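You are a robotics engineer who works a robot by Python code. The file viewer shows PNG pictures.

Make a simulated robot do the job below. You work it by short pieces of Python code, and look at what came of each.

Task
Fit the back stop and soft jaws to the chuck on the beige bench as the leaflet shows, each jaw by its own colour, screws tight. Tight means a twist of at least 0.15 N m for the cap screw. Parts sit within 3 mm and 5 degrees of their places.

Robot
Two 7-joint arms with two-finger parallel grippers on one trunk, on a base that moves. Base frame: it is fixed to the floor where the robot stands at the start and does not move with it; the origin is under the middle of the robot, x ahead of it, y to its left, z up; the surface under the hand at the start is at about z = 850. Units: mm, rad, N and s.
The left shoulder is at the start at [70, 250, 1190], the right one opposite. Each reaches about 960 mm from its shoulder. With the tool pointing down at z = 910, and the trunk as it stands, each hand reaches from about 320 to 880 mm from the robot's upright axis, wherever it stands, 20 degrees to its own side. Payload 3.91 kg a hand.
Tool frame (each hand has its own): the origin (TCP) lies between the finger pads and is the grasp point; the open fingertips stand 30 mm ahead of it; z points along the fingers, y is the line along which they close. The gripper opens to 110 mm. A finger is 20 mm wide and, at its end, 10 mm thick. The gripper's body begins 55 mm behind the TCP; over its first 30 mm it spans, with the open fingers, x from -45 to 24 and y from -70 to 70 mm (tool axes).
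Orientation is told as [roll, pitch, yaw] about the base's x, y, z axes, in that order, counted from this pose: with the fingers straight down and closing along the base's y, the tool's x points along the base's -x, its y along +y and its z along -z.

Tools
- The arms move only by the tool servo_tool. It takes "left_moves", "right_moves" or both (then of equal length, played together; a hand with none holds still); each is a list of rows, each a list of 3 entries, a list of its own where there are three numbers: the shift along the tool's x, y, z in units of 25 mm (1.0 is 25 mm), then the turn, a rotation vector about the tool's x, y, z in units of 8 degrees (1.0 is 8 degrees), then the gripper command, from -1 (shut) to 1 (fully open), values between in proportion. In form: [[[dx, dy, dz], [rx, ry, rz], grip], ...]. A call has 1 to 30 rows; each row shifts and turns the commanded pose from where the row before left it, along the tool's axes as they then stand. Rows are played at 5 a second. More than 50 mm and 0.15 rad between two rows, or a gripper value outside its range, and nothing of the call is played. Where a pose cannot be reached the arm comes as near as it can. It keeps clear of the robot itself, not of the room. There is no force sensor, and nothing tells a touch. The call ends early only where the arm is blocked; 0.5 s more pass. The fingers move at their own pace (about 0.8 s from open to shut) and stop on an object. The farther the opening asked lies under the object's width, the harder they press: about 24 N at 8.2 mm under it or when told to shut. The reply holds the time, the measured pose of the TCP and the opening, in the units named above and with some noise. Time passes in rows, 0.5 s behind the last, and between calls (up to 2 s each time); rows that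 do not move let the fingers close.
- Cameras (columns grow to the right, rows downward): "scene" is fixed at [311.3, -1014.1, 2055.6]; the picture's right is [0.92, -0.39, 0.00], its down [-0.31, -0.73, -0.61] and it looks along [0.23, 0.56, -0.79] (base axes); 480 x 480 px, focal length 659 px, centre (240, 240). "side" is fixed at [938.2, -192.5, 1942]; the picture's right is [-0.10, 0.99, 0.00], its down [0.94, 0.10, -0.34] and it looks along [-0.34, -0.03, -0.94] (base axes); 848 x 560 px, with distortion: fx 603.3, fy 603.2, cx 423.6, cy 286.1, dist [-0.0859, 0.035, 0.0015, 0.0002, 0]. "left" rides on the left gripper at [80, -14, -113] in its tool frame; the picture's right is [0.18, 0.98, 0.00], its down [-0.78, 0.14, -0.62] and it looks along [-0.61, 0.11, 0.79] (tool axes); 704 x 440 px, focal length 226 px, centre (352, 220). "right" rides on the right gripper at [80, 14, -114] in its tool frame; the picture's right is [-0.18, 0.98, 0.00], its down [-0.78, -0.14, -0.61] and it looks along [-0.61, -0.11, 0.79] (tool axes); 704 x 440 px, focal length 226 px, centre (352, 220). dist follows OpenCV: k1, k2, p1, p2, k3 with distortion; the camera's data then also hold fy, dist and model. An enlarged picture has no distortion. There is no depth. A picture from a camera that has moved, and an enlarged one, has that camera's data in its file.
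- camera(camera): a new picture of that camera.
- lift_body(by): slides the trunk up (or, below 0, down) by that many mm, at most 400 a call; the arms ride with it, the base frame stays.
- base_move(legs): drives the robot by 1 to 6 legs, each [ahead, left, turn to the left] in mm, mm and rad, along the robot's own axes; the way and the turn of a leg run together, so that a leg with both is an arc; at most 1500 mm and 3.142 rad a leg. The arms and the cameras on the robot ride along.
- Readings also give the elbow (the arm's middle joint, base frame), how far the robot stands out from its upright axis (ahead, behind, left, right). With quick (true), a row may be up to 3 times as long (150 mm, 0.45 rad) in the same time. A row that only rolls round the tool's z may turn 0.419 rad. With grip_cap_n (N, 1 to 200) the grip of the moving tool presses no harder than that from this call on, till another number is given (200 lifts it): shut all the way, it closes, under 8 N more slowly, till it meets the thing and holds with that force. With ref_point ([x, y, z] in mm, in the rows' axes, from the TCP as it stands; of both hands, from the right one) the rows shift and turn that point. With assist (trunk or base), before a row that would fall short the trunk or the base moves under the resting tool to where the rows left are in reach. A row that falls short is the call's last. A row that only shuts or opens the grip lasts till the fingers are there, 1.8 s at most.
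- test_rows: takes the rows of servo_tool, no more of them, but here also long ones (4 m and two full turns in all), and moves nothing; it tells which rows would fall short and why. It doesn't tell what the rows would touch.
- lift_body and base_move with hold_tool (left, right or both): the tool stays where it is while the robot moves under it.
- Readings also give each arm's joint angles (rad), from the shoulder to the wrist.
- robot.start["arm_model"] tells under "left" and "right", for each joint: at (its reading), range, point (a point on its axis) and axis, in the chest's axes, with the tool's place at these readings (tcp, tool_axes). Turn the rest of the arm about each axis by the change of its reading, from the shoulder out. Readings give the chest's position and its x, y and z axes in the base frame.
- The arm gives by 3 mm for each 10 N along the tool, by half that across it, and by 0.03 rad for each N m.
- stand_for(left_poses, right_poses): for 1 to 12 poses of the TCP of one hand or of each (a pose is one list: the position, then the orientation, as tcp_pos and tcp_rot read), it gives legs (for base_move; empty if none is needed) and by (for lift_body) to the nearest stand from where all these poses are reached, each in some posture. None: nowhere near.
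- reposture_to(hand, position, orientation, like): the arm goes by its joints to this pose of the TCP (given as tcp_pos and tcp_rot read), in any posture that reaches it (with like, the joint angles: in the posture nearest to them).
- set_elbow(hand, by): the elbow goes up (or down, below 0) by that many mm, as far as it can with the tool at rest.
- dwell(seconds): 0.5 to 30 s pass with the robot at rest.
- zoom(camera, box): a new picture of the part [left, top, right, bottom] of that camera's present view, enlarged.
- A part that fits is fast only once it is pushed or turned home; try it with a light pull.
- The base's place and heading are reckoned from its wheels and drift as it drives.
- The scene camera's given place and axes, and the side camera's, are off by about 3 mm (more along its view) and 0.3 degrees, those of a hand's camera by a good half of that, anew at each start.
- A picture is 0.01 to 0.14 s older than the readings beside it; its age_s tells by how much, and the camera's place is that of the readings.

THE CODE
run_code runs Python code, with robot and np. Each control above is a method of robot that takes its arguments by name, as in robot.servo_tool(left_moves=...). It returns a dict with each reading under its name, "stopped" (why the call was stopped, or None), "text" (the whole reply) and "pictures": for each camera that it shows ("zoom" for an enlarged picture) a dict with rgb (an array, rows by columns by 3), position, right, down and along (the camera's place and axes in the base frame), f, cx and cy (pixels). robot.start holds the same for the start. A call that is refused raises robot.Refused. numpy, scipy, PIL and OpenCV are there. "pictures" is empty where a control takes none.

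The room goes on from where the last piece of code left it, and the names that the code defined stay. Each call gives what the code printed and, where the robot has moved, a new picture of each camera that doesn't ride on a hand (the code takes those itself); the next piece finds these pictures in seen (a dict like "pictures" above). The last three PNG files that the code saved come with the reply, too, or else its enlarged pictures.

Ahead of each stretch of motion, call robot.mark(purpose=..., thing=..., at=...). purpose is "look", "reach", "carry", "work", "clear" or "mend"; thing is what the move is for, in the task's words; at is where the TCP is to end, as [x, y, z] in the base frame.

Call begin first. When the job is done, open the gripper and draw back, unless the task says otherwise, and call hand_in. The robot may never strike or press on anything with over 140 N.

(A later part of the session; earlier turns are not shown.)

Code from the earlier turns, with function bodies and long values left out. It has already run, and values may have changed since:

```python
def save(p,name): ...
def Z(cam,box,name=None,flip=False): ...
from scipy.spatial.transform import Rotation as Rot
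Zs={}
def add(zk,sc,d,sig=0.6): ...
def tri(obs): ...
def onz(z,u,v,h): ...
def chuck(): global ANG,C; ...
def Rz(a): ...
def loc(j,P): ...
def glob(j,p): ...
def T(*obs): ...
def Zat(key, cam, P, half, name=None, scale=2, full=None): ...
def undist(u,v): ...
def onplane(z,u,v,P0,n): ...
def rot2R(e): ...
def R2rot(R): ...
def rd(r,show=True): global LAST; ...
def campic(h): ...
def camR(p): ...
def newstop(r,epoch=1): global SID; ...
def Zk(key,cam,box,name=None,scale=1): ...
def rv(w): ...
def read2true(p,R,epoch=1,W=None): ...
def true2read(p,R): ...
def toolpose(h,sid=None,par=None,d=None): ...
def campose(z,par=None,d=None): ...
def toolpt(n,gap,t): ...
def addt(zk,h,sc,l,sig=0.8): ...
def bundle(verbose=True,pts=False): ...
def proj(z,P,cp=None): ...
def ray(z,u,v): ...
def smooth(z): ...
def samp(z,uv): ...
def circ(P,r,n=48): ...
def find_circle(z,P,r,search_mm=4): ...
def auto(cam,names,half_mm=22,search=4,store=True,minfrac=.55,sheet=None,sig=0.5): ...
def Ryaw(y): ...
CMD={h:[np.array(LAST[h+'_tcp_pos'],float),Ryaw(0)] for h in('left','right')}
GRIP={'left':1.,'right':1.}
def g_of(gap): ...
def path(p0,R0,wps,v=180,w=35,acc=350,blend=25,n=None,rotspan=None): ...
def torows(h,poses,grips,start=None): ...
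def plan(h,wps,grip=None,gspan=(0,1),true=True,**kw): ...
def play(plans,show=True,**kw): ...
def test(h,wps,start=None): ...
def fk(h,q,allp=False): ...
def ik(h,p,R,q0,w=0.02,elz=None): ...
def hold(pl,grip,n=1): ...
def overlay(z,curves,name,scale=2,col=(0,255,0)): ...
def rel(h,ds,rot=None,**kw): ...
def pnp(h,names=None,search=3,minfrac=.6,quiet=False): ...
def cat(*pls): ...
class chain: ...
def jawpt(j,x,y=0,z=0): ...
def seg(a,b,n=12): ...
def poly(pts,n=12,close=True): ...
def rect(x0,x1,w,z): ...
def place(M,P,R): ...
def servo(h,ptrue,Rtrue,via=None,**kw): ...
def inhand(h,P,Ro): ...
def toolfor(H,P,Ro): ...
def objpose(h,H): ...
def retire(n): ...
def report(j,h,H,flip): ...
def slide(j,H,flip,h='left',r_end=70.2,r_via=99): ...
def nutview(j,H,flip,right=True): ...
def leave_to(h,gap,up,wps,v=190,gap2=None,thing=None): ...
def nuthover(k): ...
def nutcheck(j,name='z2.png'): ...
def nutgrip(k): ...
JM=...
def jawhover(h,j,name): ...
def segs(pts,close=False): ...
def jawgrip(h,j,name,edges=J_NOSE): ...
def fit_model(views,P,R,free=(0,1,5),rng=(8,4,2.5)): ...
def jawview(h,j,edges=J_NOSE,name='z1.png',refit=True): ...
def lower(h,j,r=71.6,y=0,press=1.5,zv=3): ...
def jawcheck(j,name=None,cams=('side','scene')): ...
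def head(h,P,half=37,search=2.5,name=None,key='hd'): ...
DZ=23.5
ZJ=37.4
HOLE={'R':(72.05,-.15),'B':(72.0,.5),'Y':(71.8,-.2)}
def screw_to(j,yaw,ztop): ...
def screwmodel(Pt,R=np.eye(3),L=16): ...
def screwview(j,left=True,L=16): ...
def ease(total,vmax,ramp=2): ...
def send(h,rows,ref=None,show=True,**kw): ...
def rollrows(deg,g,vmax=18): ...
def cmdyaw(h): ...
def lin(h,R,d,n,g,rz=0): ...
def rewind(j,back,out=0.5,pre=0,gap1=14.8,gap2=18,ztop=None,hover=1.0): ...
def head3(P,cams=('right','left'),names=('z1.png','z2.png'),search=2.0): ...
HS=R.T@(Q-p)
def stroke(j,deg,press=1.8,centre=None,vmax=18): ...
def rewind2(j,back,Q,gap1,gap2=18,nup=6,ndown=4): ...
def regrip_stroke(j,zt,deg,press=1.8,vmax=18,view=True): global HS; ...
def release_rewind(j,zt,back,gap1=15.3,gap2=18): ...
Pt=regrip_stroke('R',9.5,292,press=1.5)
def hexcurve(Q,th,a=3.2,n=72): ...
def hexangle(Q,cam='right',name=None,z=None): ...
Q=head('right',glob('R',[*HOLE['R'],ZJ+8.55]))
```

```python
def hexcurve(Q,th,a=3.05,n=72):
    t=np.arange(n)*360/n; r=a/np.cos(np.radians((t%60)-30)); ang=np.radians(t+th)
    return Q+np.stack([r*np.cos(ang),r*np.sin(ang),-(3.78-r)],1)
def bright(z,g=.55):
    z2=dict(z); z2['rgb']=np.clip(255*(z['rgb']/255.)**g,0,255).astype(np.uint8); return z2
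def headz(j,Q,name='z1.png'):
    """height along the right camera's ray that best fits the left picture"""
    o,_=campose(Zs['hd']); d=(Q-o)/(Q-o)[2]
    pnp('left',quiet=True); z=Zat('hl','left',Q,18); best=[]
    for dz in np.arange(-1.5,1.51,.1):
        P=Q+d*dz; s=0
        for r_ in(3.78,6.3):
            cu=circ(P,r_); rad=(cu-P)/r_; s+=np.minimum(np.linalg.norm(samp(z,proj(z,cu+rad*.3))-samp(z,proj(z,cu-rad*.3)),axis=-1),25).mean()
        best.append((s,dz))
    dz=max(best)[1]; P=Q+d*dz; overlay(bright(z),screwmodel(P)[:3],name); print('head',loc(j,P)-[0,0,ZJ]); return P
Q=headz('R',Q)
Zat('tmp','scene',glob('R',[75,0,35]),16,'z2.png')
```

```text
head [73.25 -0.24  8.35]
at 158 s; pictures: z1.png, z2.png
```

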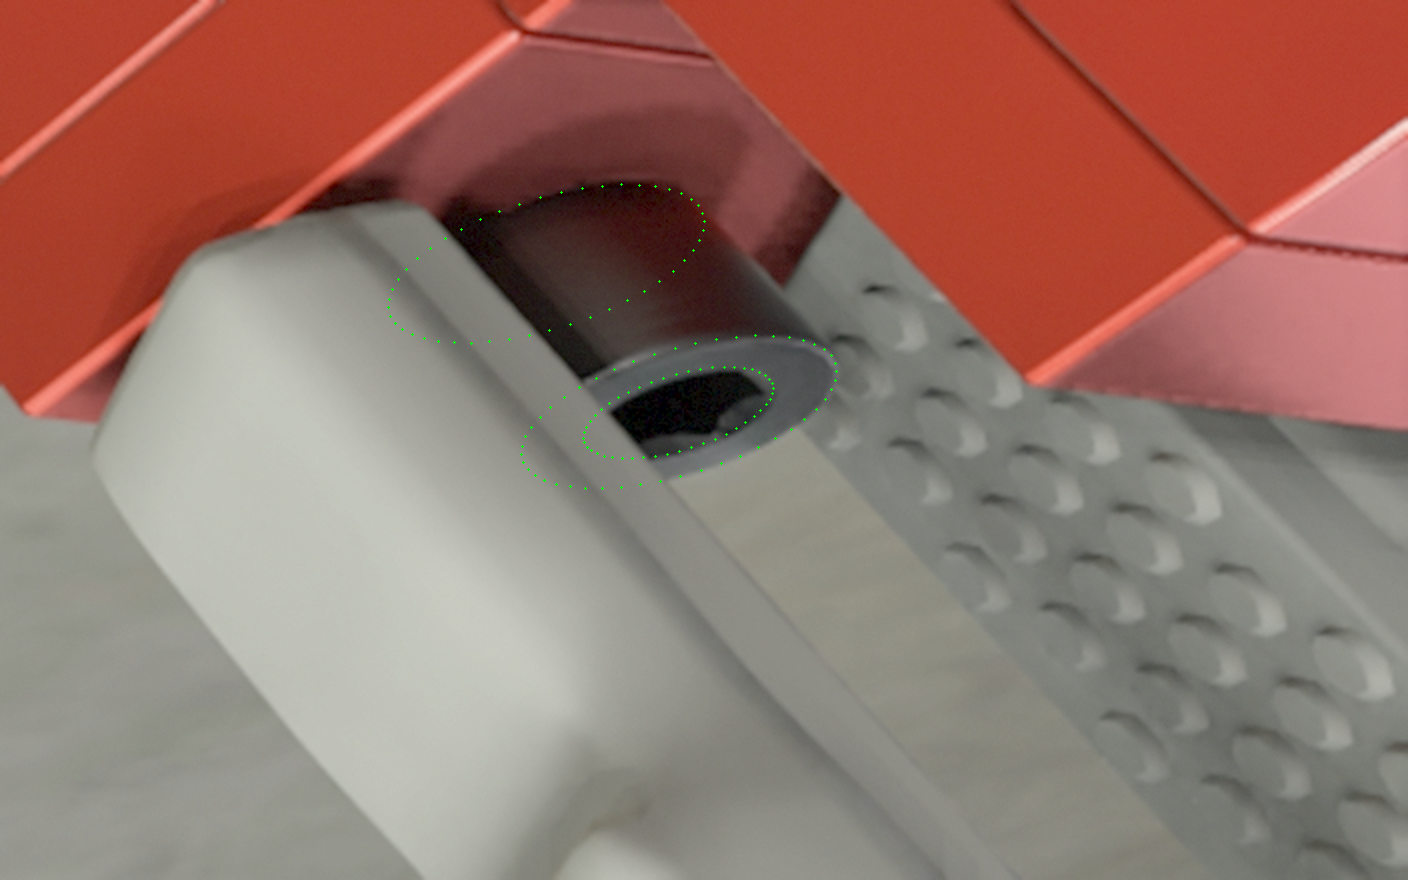

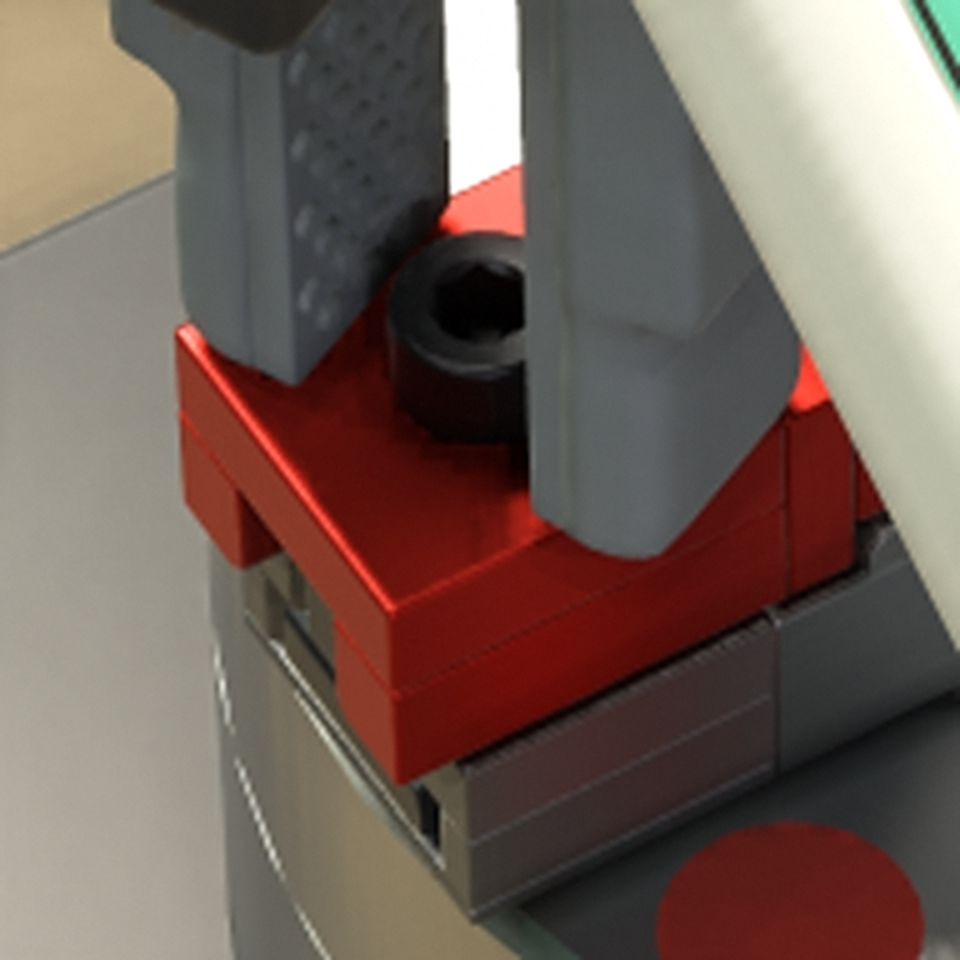

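```python
p,R=toolpose('right'); Rc=CMD['right'][1]; t=R.T@(Q-p); print(t); rad=Rz(ANG['R'])[:,0]
HS=np.array([0,0,t[2]])
rows=[[[t[0]/25,t[1]/25,.3/25],[0,0,0],g_of(18)],[[0,0,0],[0,0,0],-1]]+[[((Rc.T@(-1.1*rad)+[0,0,.5])/50).tolist(),[0,0,1.5/8],-1]]*2+rollrows(232,-1,16)
r=send('right',rows)
p,R=pnp('right',minfrac=.5); Q=head('right',p+R@HS); Q=headz('R',Q,'z2.png'); hexangle(Q,name='z1.png'); print(R.T@(Q-p))
```

```text
[-0.62 -0.47 23.53]
t162.7 sid45 right [ 601.7 -213.9 1000. ] [  0.17   0.06 -21.08] err [ 0.12  1.03 -0.08] [-0.52 -0.43 -2.21] gap 11.9 q [ 1.54  0.18 -1.54  1.74  1.54 -1.59  1.93]
pnp right ['rB', 'bA', 'd1', 'd2'] rms 0.11 true [ 600.31 -216.26 1000.34] [  0.17   0.06 -21.18] true-cmd [-0.78 -0.01  0.26] [-0.53 -0.46 -2.62]
head fit 0.71 -0.03
head [70.92  0.6   6.24]
hex 21.2 argmax 20 contrast 10.1 rel. to hand 42.4
[-1.61 -0.27 25.02]
at 163 s; pictures: scene, side, z2.png, z1.png
```

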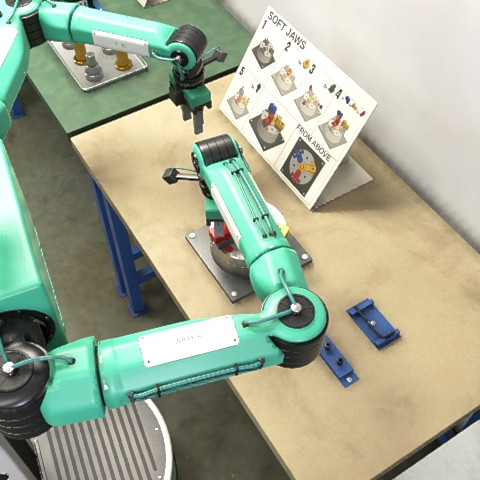

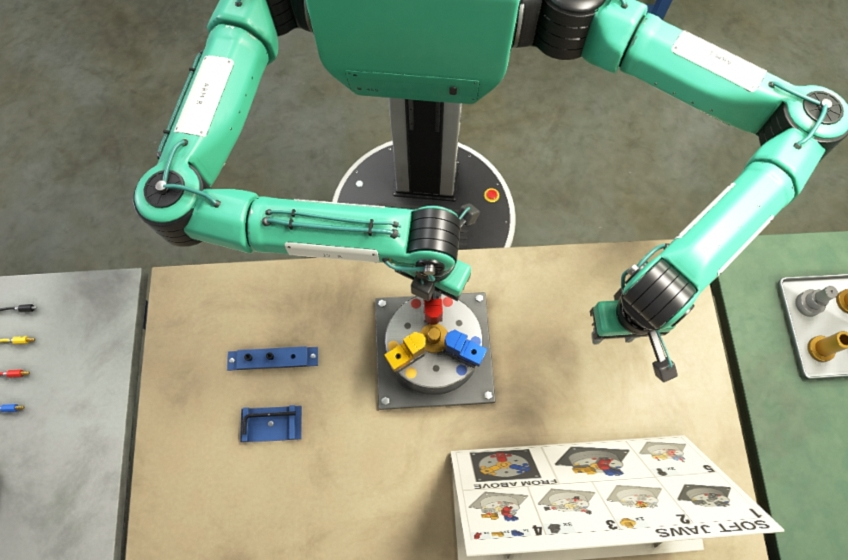

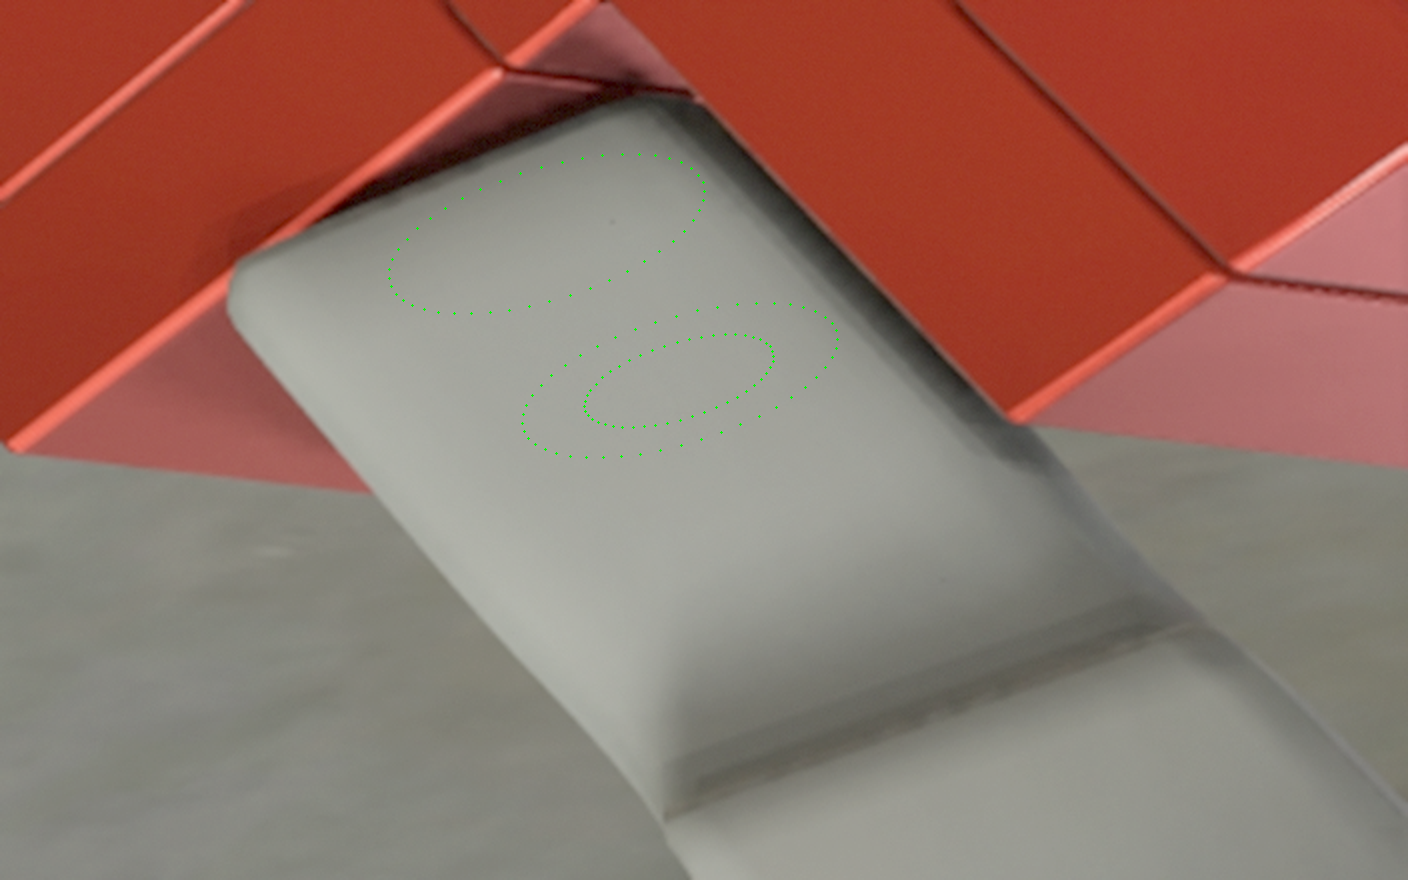

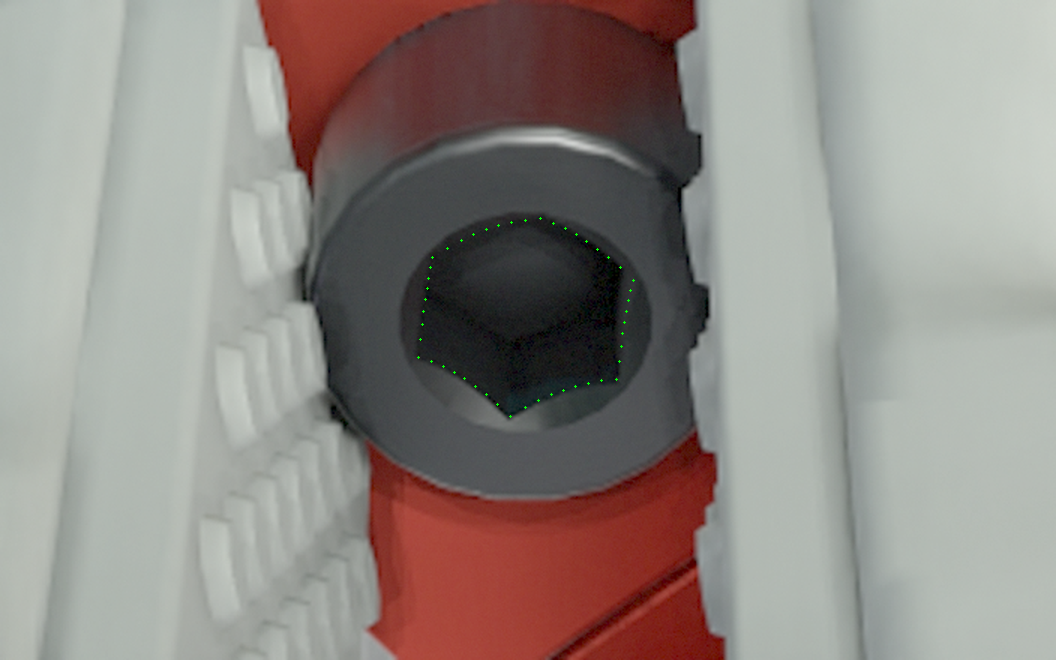

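```python
r=send('right',rollrows(55,-1,12))
p,R=pnp('right',minfrac=.5); Q=head('right',p+R@HS); Q=headz('R',Q,'z2.png'); hexangle(Q,name='z1.png'); print(R.T@(Q-p))
```

```text
t164.4 sid46 right [ 600.4 -214.7 1001.5] [ -0.11   0.29 -76.26] err [-1.18  0.23  1.42] [ 0.69  2.86 -5.26] gap 12.0 q [ 1.55  0.18 -1.55  1.74  1.55 -1.59  2.89]
pnp right ['rB', 'yA', 'yB', 'bA', 'd2'] rms 0.34 true [ 600.55 -216.12 1000.15] [ -0.1    0.19 -76.19] true-cmd [-0.55  0.13  0.07] [-0.86  2.28 -2.76]
head fit 0.58 -0.08
head [72.01  0.07  8.15]
hex 34.0 argmax 34 contrast 16.6 rel. to hand 50.1
[-0.6  -0.07 22.92]
at 164 s; pictures: scene, side, z2.png, z1.png
```

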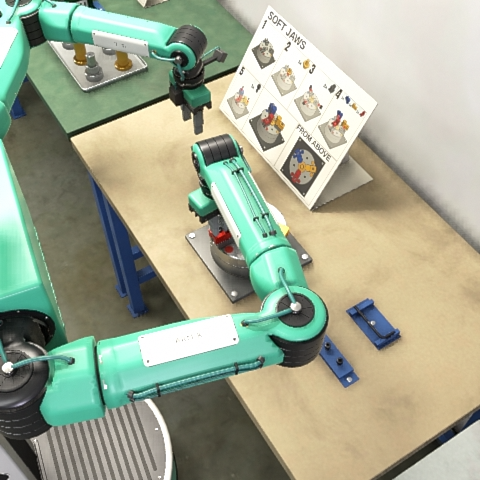

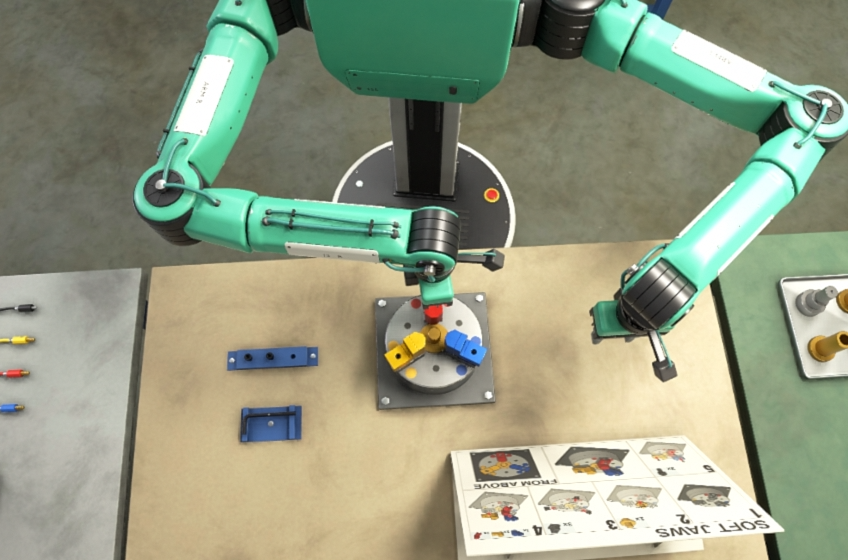

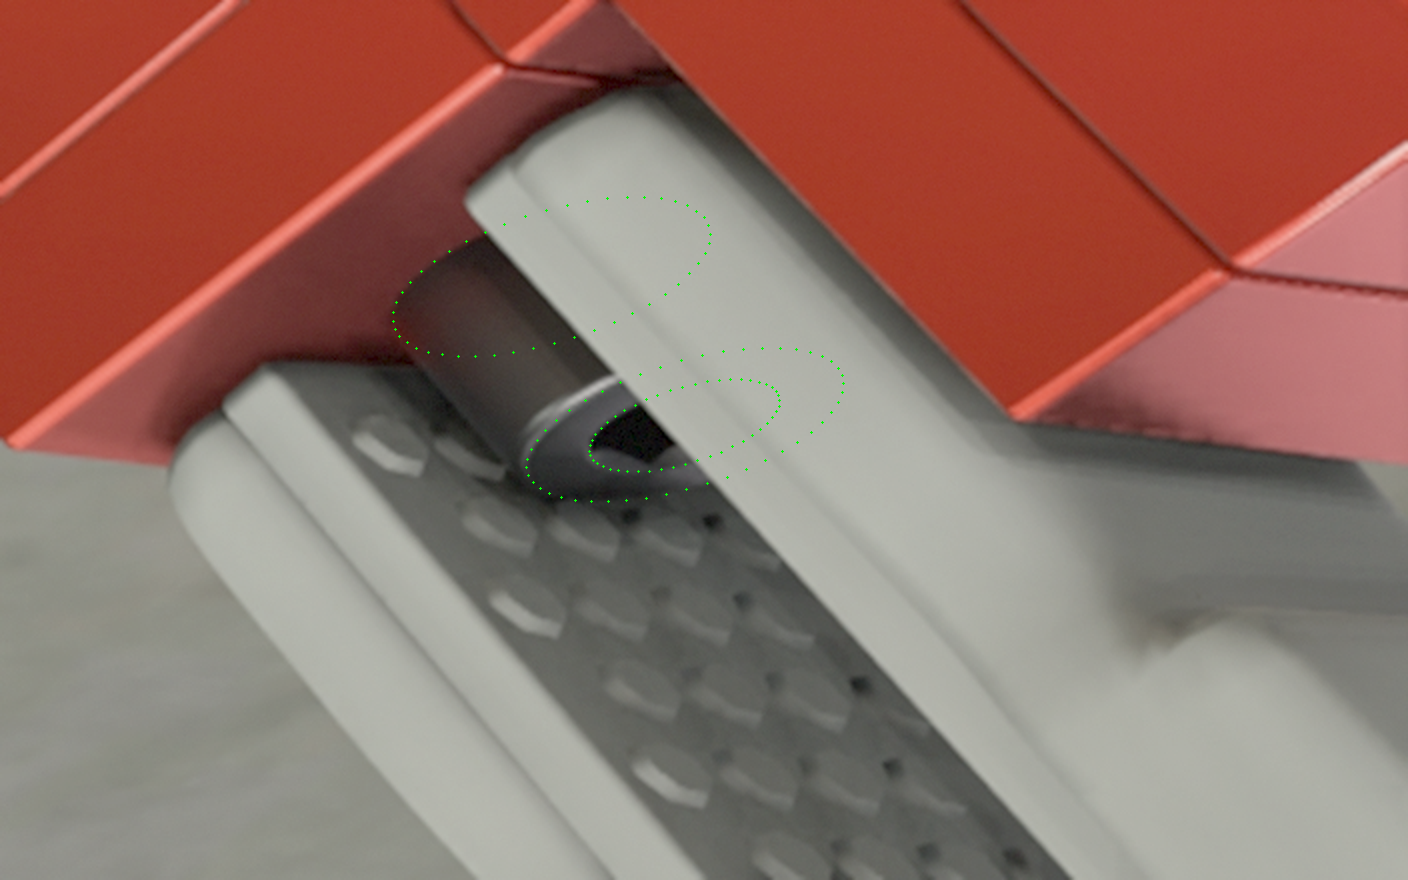

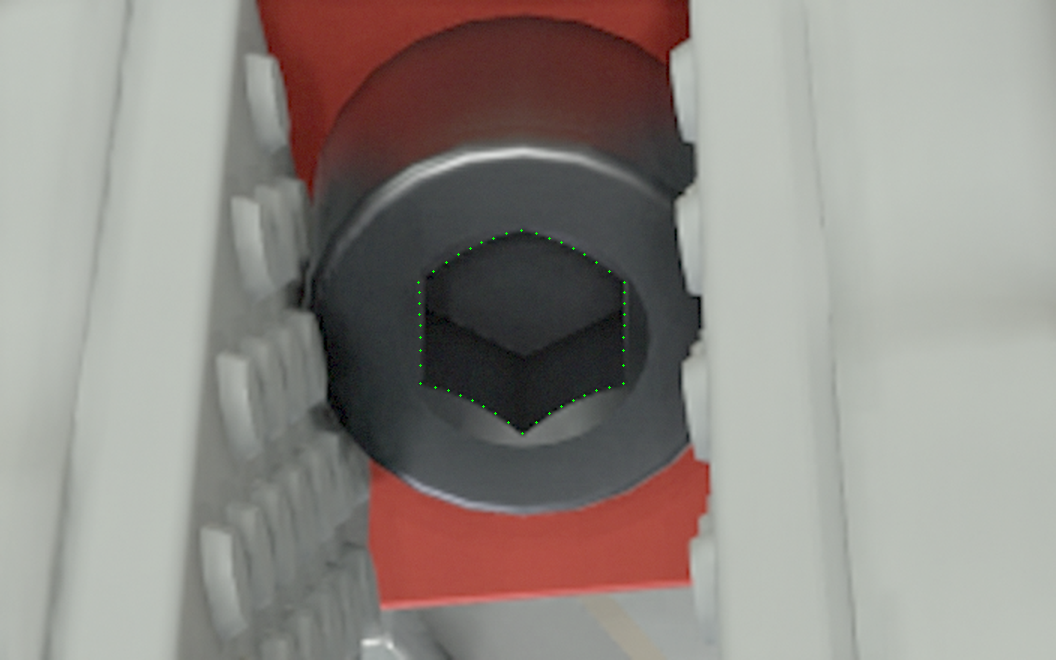

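```python
R1=toolpose('right')[1]
r=send('right',[[[0,0,0],[0,0,0],g_of(15.3)]])
p,R=pnp('right',minfrac=.5); print('spring back mrad',Rot.from_matrix(R@R1.T).as_rotvec()*1000); Q=head('right',glob('R',[72,0,ZJ+8.1])); hexangle(Q); print(loc('R',Q),R.T@(Q-p))
HOLE['R']=tuple(loc('R',Q)[:2])
r=rewind2('R',205,Q+[0,0,.4],15.3)
p,R=pnp('right',minfrac=.5); Q=head('right',Q); hexangle(Q,name='z1.png'); print(loc('R',Q),R.T@(Q-p))
```

```text
t165.2 sid47 right [ 600.2 -214.9 1001.4] [ -0.17   0.   -75.75] err [-1.38  0.03  1.32] [-4.41  2.61  3.73] gap 14.5 q [ 1.55  0.18 -1.55  1.74  1.55 -1.59  2.88]
pnp right ['rB', 'yA', 'yB', 'bA', 'd2'] rms 0.24 true [ 600.45 -216.23  999.88] [ -0.2    0.08 -75.9 ] true-cmd [-0.65  0.02 -0.2 ] [-3.19  3.45  2.38]
spring back mrad [-2.33  1.18  5.14]
head fit 0.65 -0.1
hex 34.6 argmax 35 contrast 14.8 rel. to hand 50.5
[72.03  0.1  45.5 ] [-0.51  0.07 22.71]
t169.8 sid48 right [ 599.5 -214.4 1020.8] [ -1.89   0.4  129.26] err [-2.18  1.   19.93] [ 11.73 -30.31   3.86] gap 17.5 q [ 1.57  0.18 -1.51  1.75  1.54 -1.61 -0.69]
pnp right ['rA', 'yA', 'bA', 'bB', 'd1'] rms 0.16 true [ 599.79 -216.38 1020.68] [ -1.84   0.42 129.2 ] true-cmd [-1.41  0.34 19.81] [ 10.99 -29.85   4.05]
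head fit 0.83 -0.09
hex 33.9 argmax 34 contrast 14.1 rel. to hand 24.7
[72.1  -0.11 45.5 ] [ 0.19  0.96 43.5 ]
at 170 s; pictures: scene, side, z1.png
```

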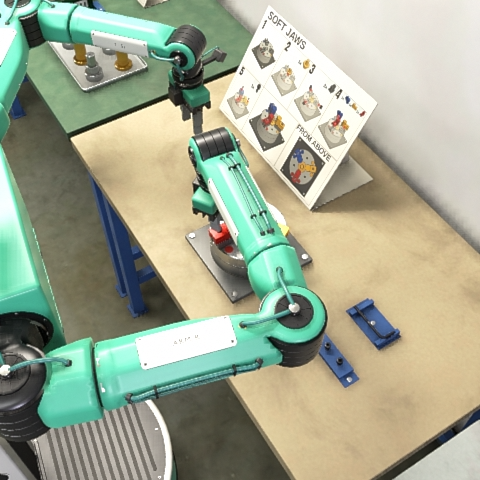

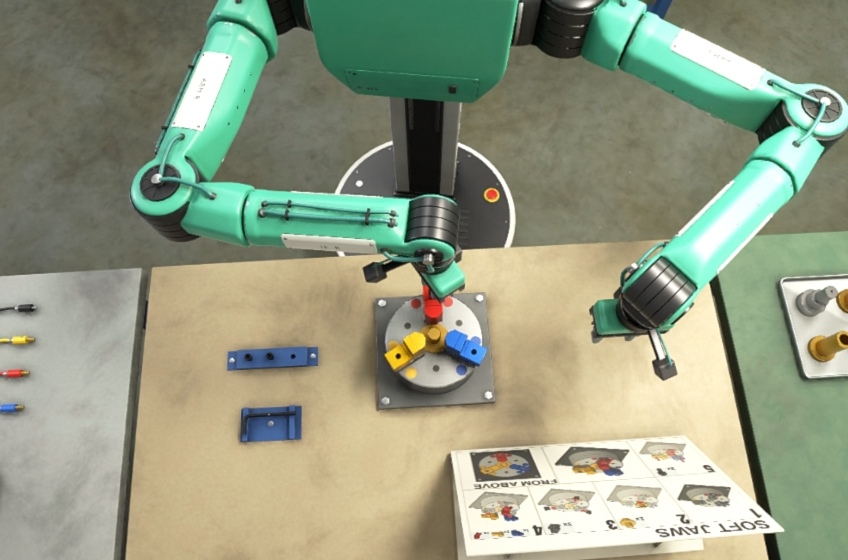

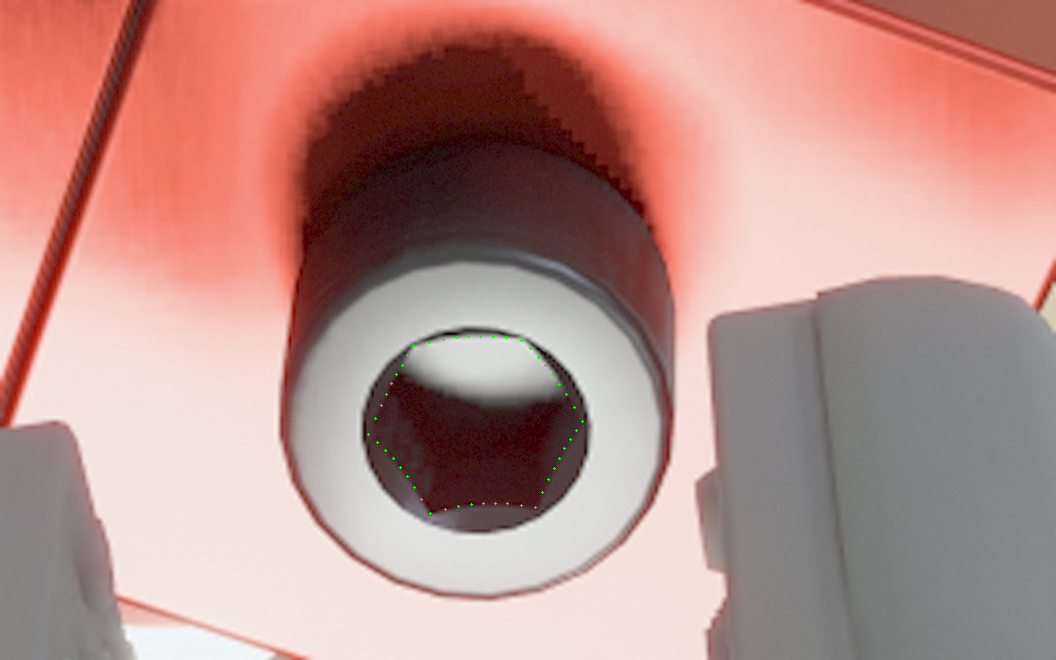

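```python
robot.mark(purpose='mend',thing='cap screw',at=(Q+[0,0,DZ]).tolist())
Rc=CMD['right'][1]
rows=lin('right',Rc,[0,0,23.5],3,g_of(18))+rollrows(-75,g_of(18),22); Rc=Rc@rv([0,0,-np.radians(75)])
rows+=lin('right',Rc,[0,0,-23.4],5,g_of(18))
r=send('right',rows)
p,R=pnp('right',minfrac=.5); Q=head('right',Q); Q=headz('R',Q,'z2.png'); hexangle(Q,name='z1.png'); print(loc('R',Q),R.T@(Q-p))
z=Zat('sc','scene',glob('R',[62,0,35]),22); overlay(z,place(JM,glob('R',[71.8,0,ZJ]),Rz(ANG['R'])),'z3.png')
```

```text
t172.9 sid49 right [ 602.2 -214.9 1001.1] [   0.29   -0.06 -155.9 ] err [0.52 0.5  0.13] [-8.65 -1.42  0.99] gap 17.7 q [ 1.54  0.18 -1.53  1.74  1.54 -1.61 -2.  ]
pnp right ['rA', 'rB', 'bA', 'd1', 'd2'] rms 0.22 true [ 600.9  -216.45 1001.23] [   0.29   -0.04 -156.07] true-cmd [-0.3   0.27  0.27] [-8.64 -1.67 -0.72]
head fit 0.9 -0.04
head [72.08 -0.18  8.2 ]
hex 34.2 argmax 34 contrast 14.8 rel. to hand 10.2
[72.08 -0.18 45.6 ] [-0.38 -0.32 23.96]
at 173 s; pictures: scene, side, z2.png, z1.png, z3.png
```

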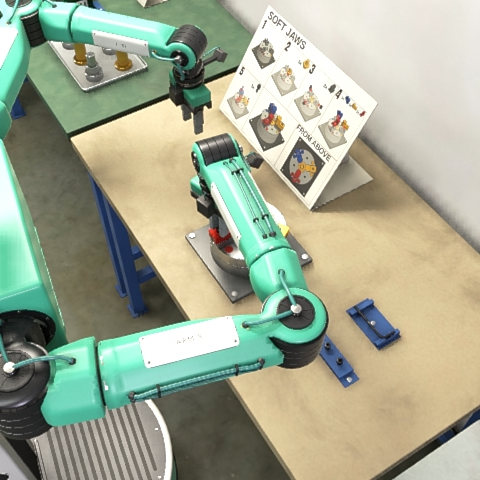

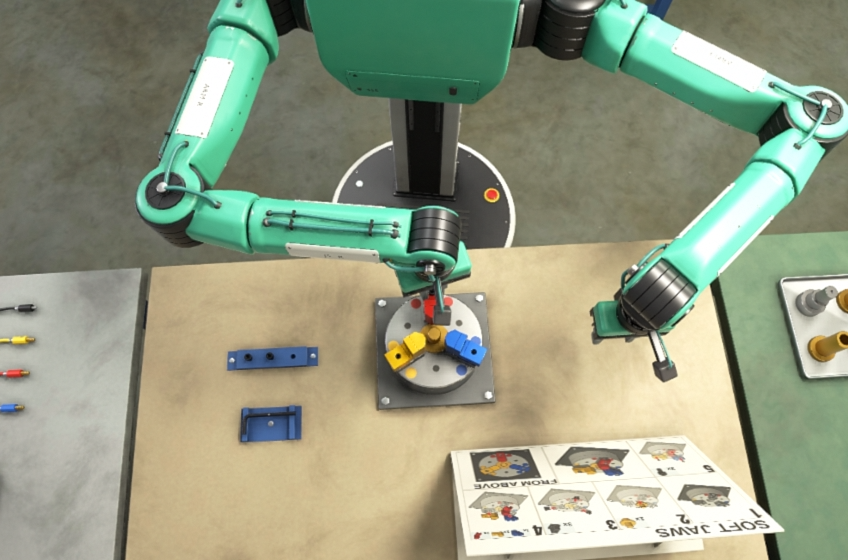

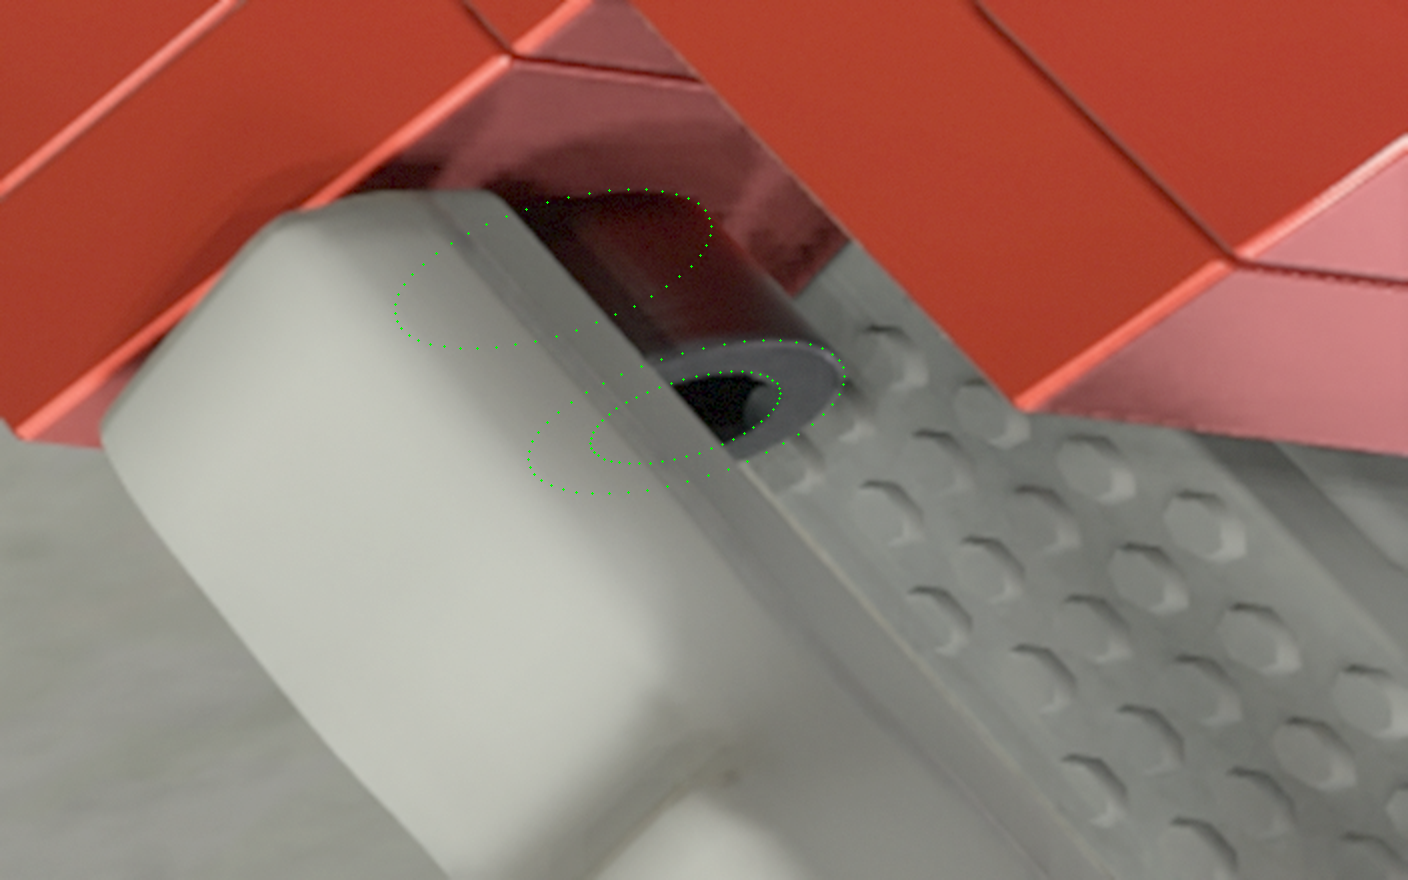

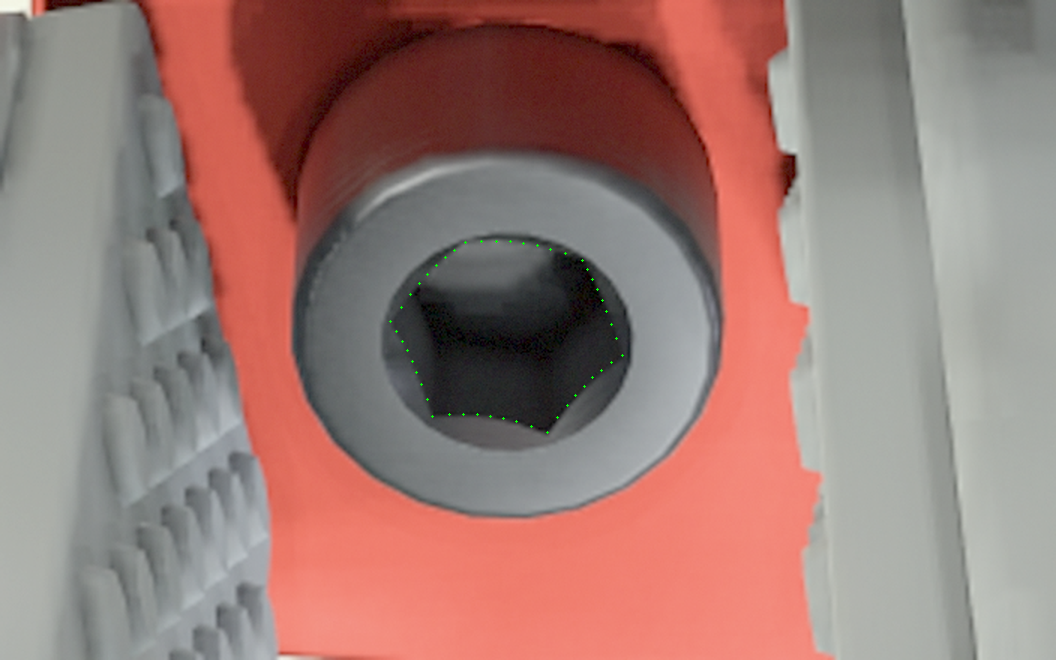

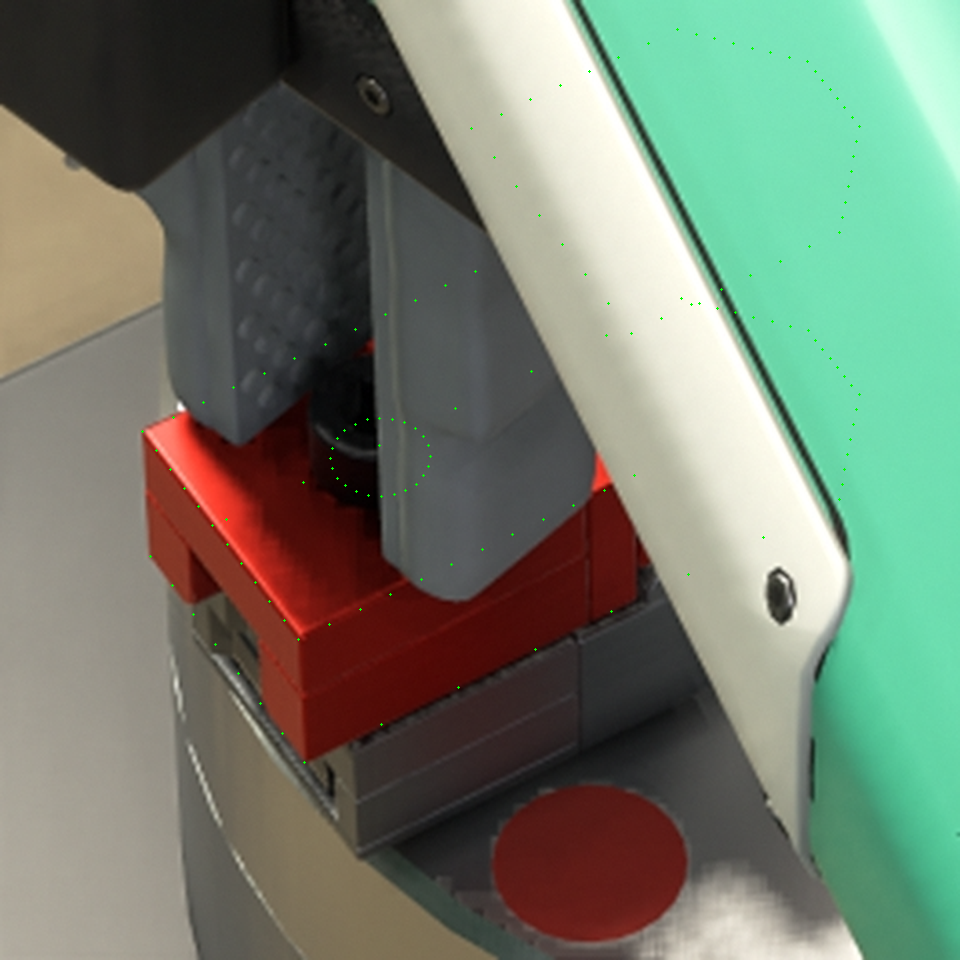

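```python
import inspect
z=Zat('key_side','side',np.array([830,-490,866.]),75,'z1.png')
z=Zat('key_scene','scene',np.array([830,-490,866.]),75,'z2.png')
r=robot.camera(camera='right'); 
from PIL import Image
Image.fromarray(r['pictures']['right']['rgb']).resize((1408,880)).save('z3.png')
```

```text
at 173 s; pictures: z1.png, z2.png, z3.png
```

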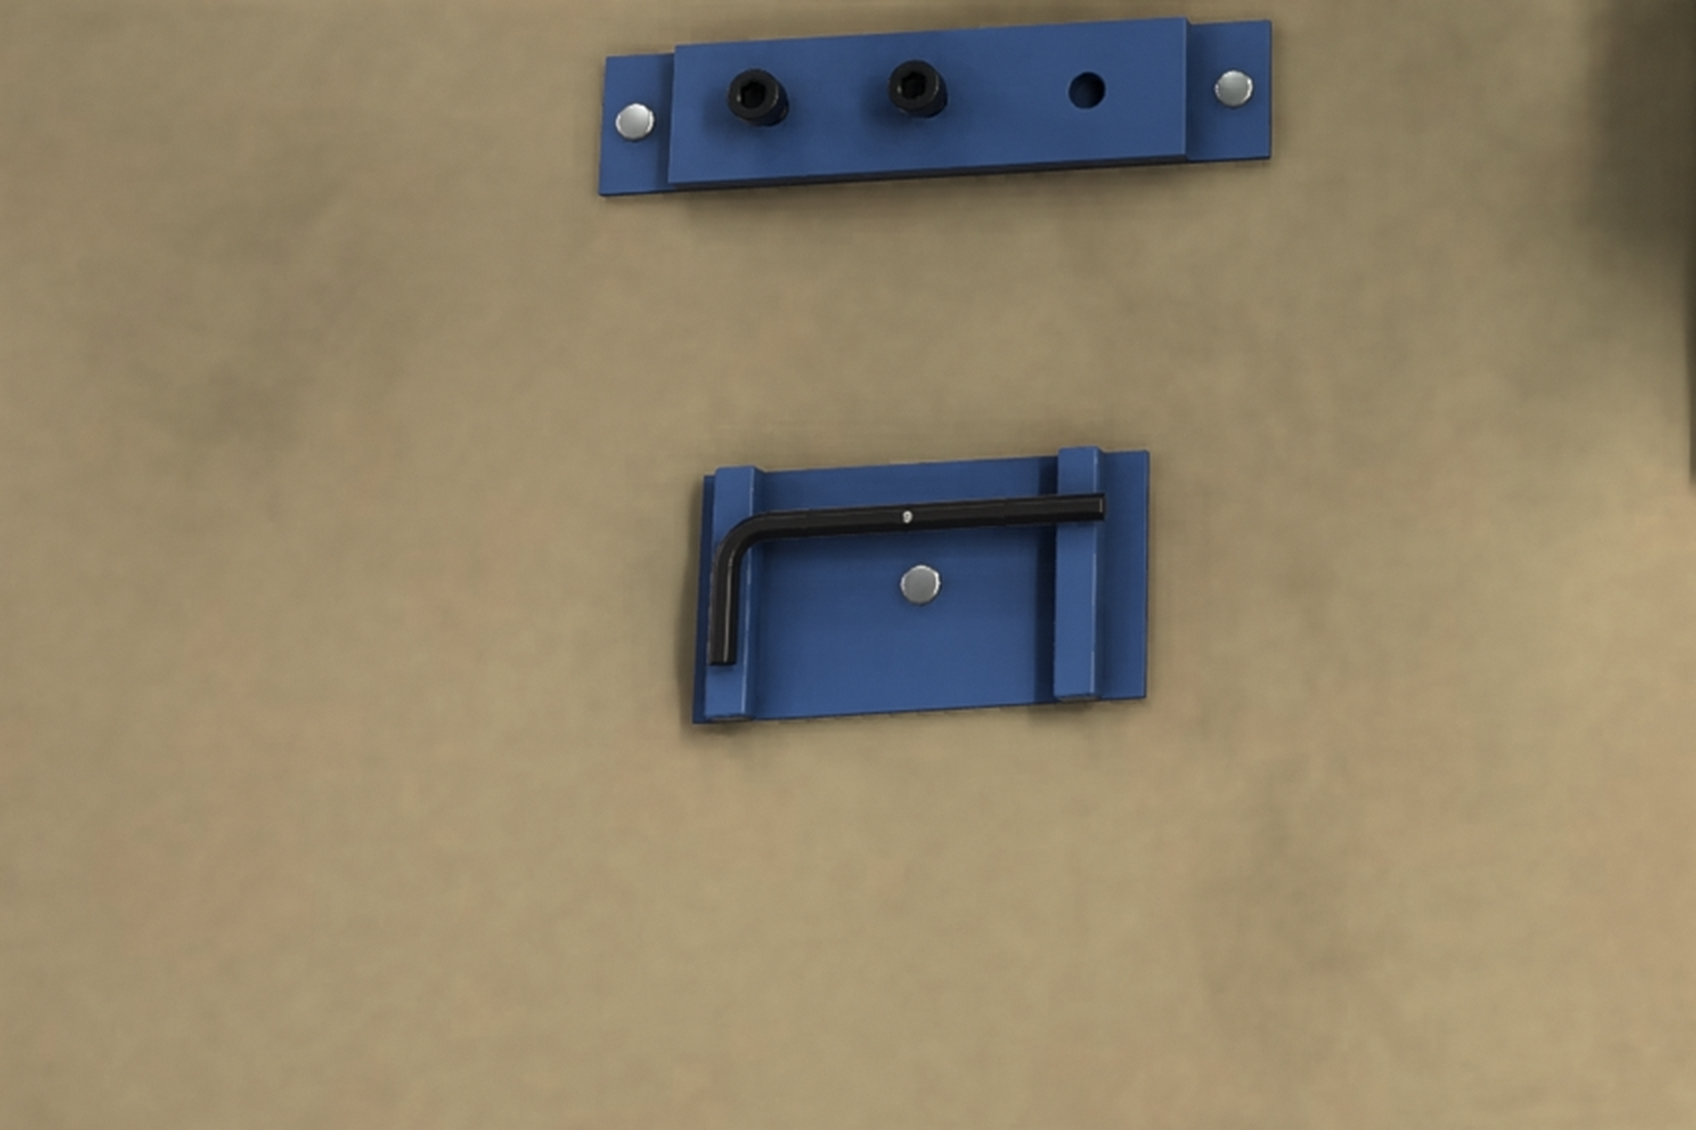

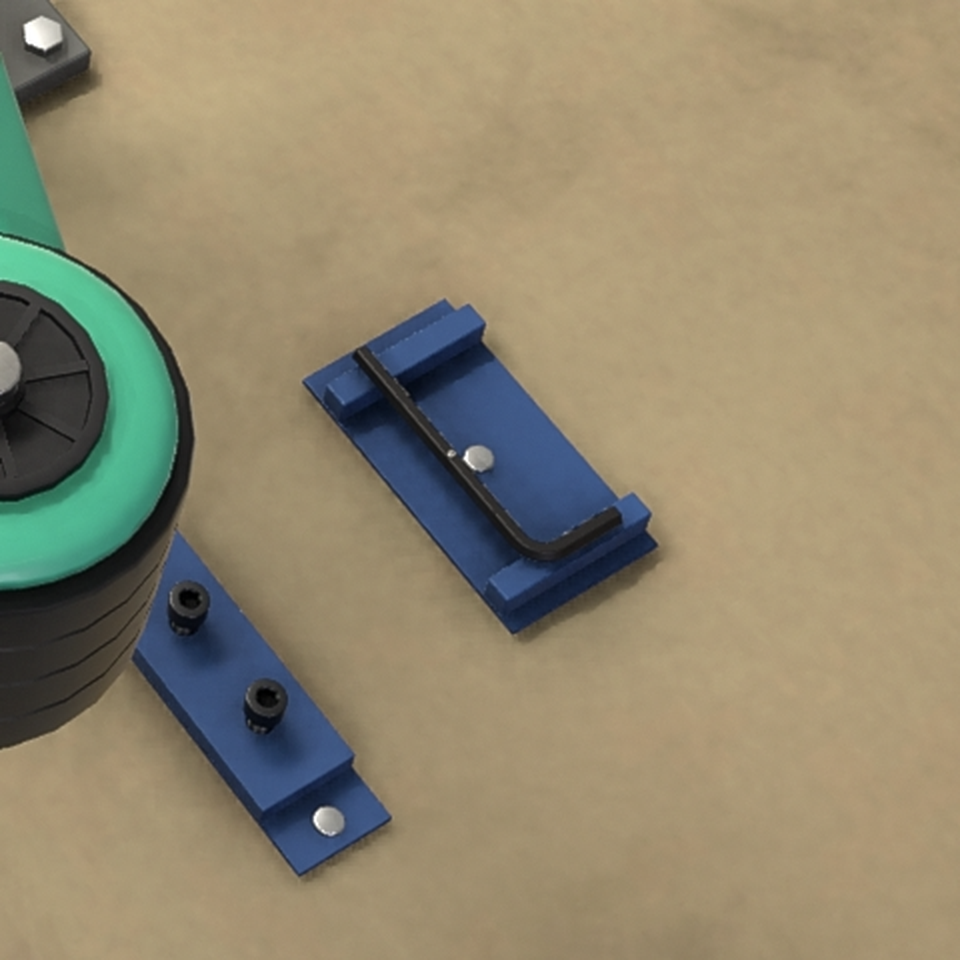

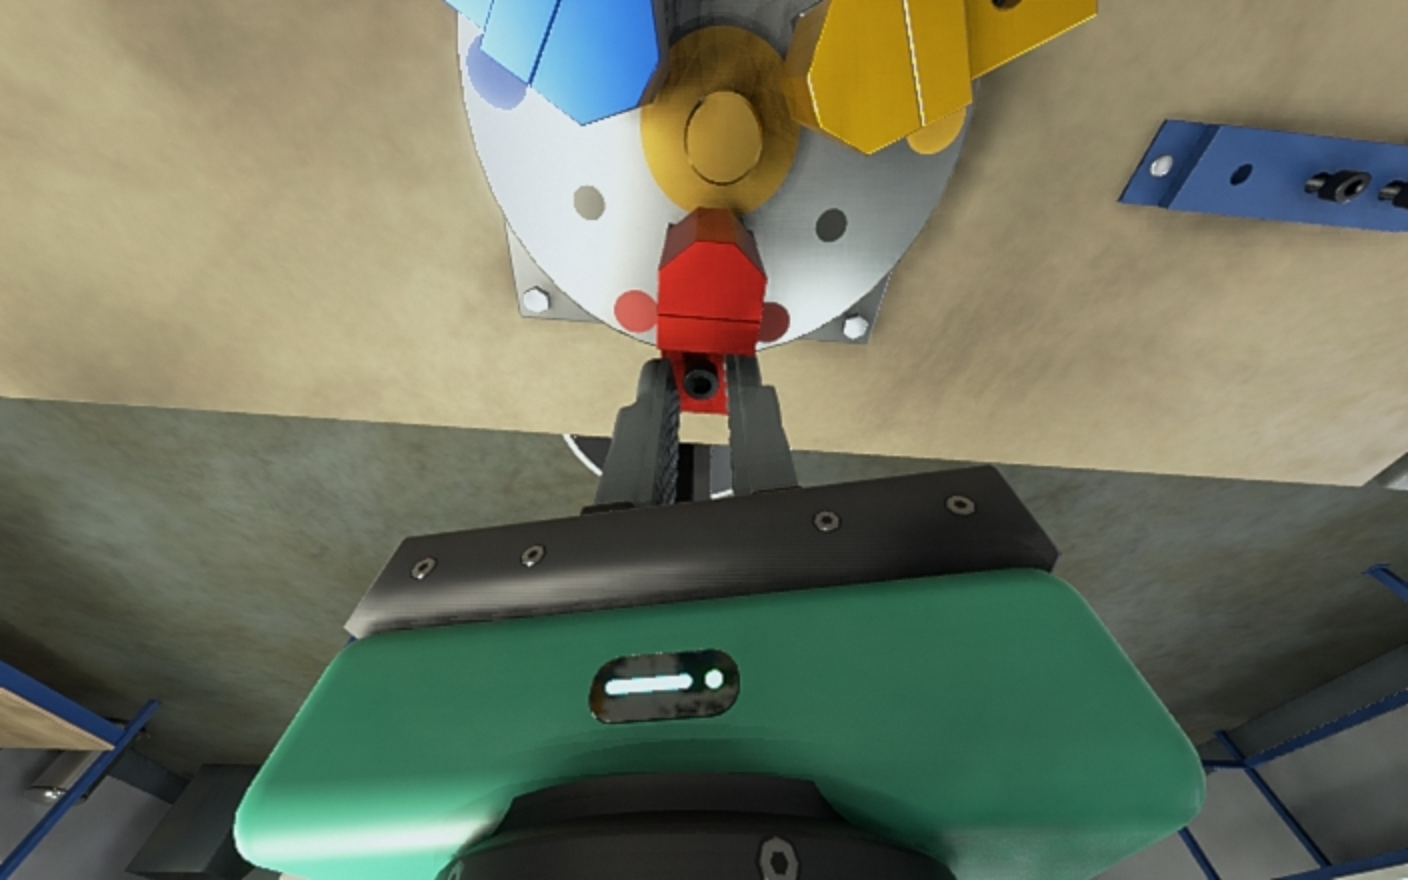

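```python
print([k for k in Zs if 'lea' in k.lower() or k.startswith('l')][:40])
r=robot.camera(camera='scene'); Image.fromarray(r['pictures']['scene']['rgb']).resize((960,960)).save('z1.png')
r=robot.camera(camera='side'); Image.fromarray(r['pictures']['side']['rgb']).resize((1696,1120)).save('z2.png')
r=robot.camera(camera='left'); Image.fromarray(r['pictures']['left']['rgb']).resize((1408,880)).save('z3.png')
```

```text
['leftC', 'leftP', 'leftL', 'lf', 'left1_rA', 'left1_rB', 'left1_yA', 'left1_yB', 'left1_bA', 'left1_bB', 'left1_d1', 'left1_d2', 'left1_d3', 'left1_n1', 'left1_n2', 'left1_n3', 'left1_hR', 'left1_hY', 'left1_hB', 'l_stop', 'left4_rB', 'left4_yA', 'left4_bA', 'left4_d1', 'left4_d2', 'left4_n1', 'left4_n2', 'left4_n3', 'left4_hR', 'left4_hY', 'left7_rB', 'left7_yB', 'left7_bA', 'left7_bB', 'left7_d2', 'left7_d3', 'left7_n1', 'left8_d2', 'left8_n1', 'left9_rA']
at 173 s; pictures: z1.png, z2.png, z3.png
```

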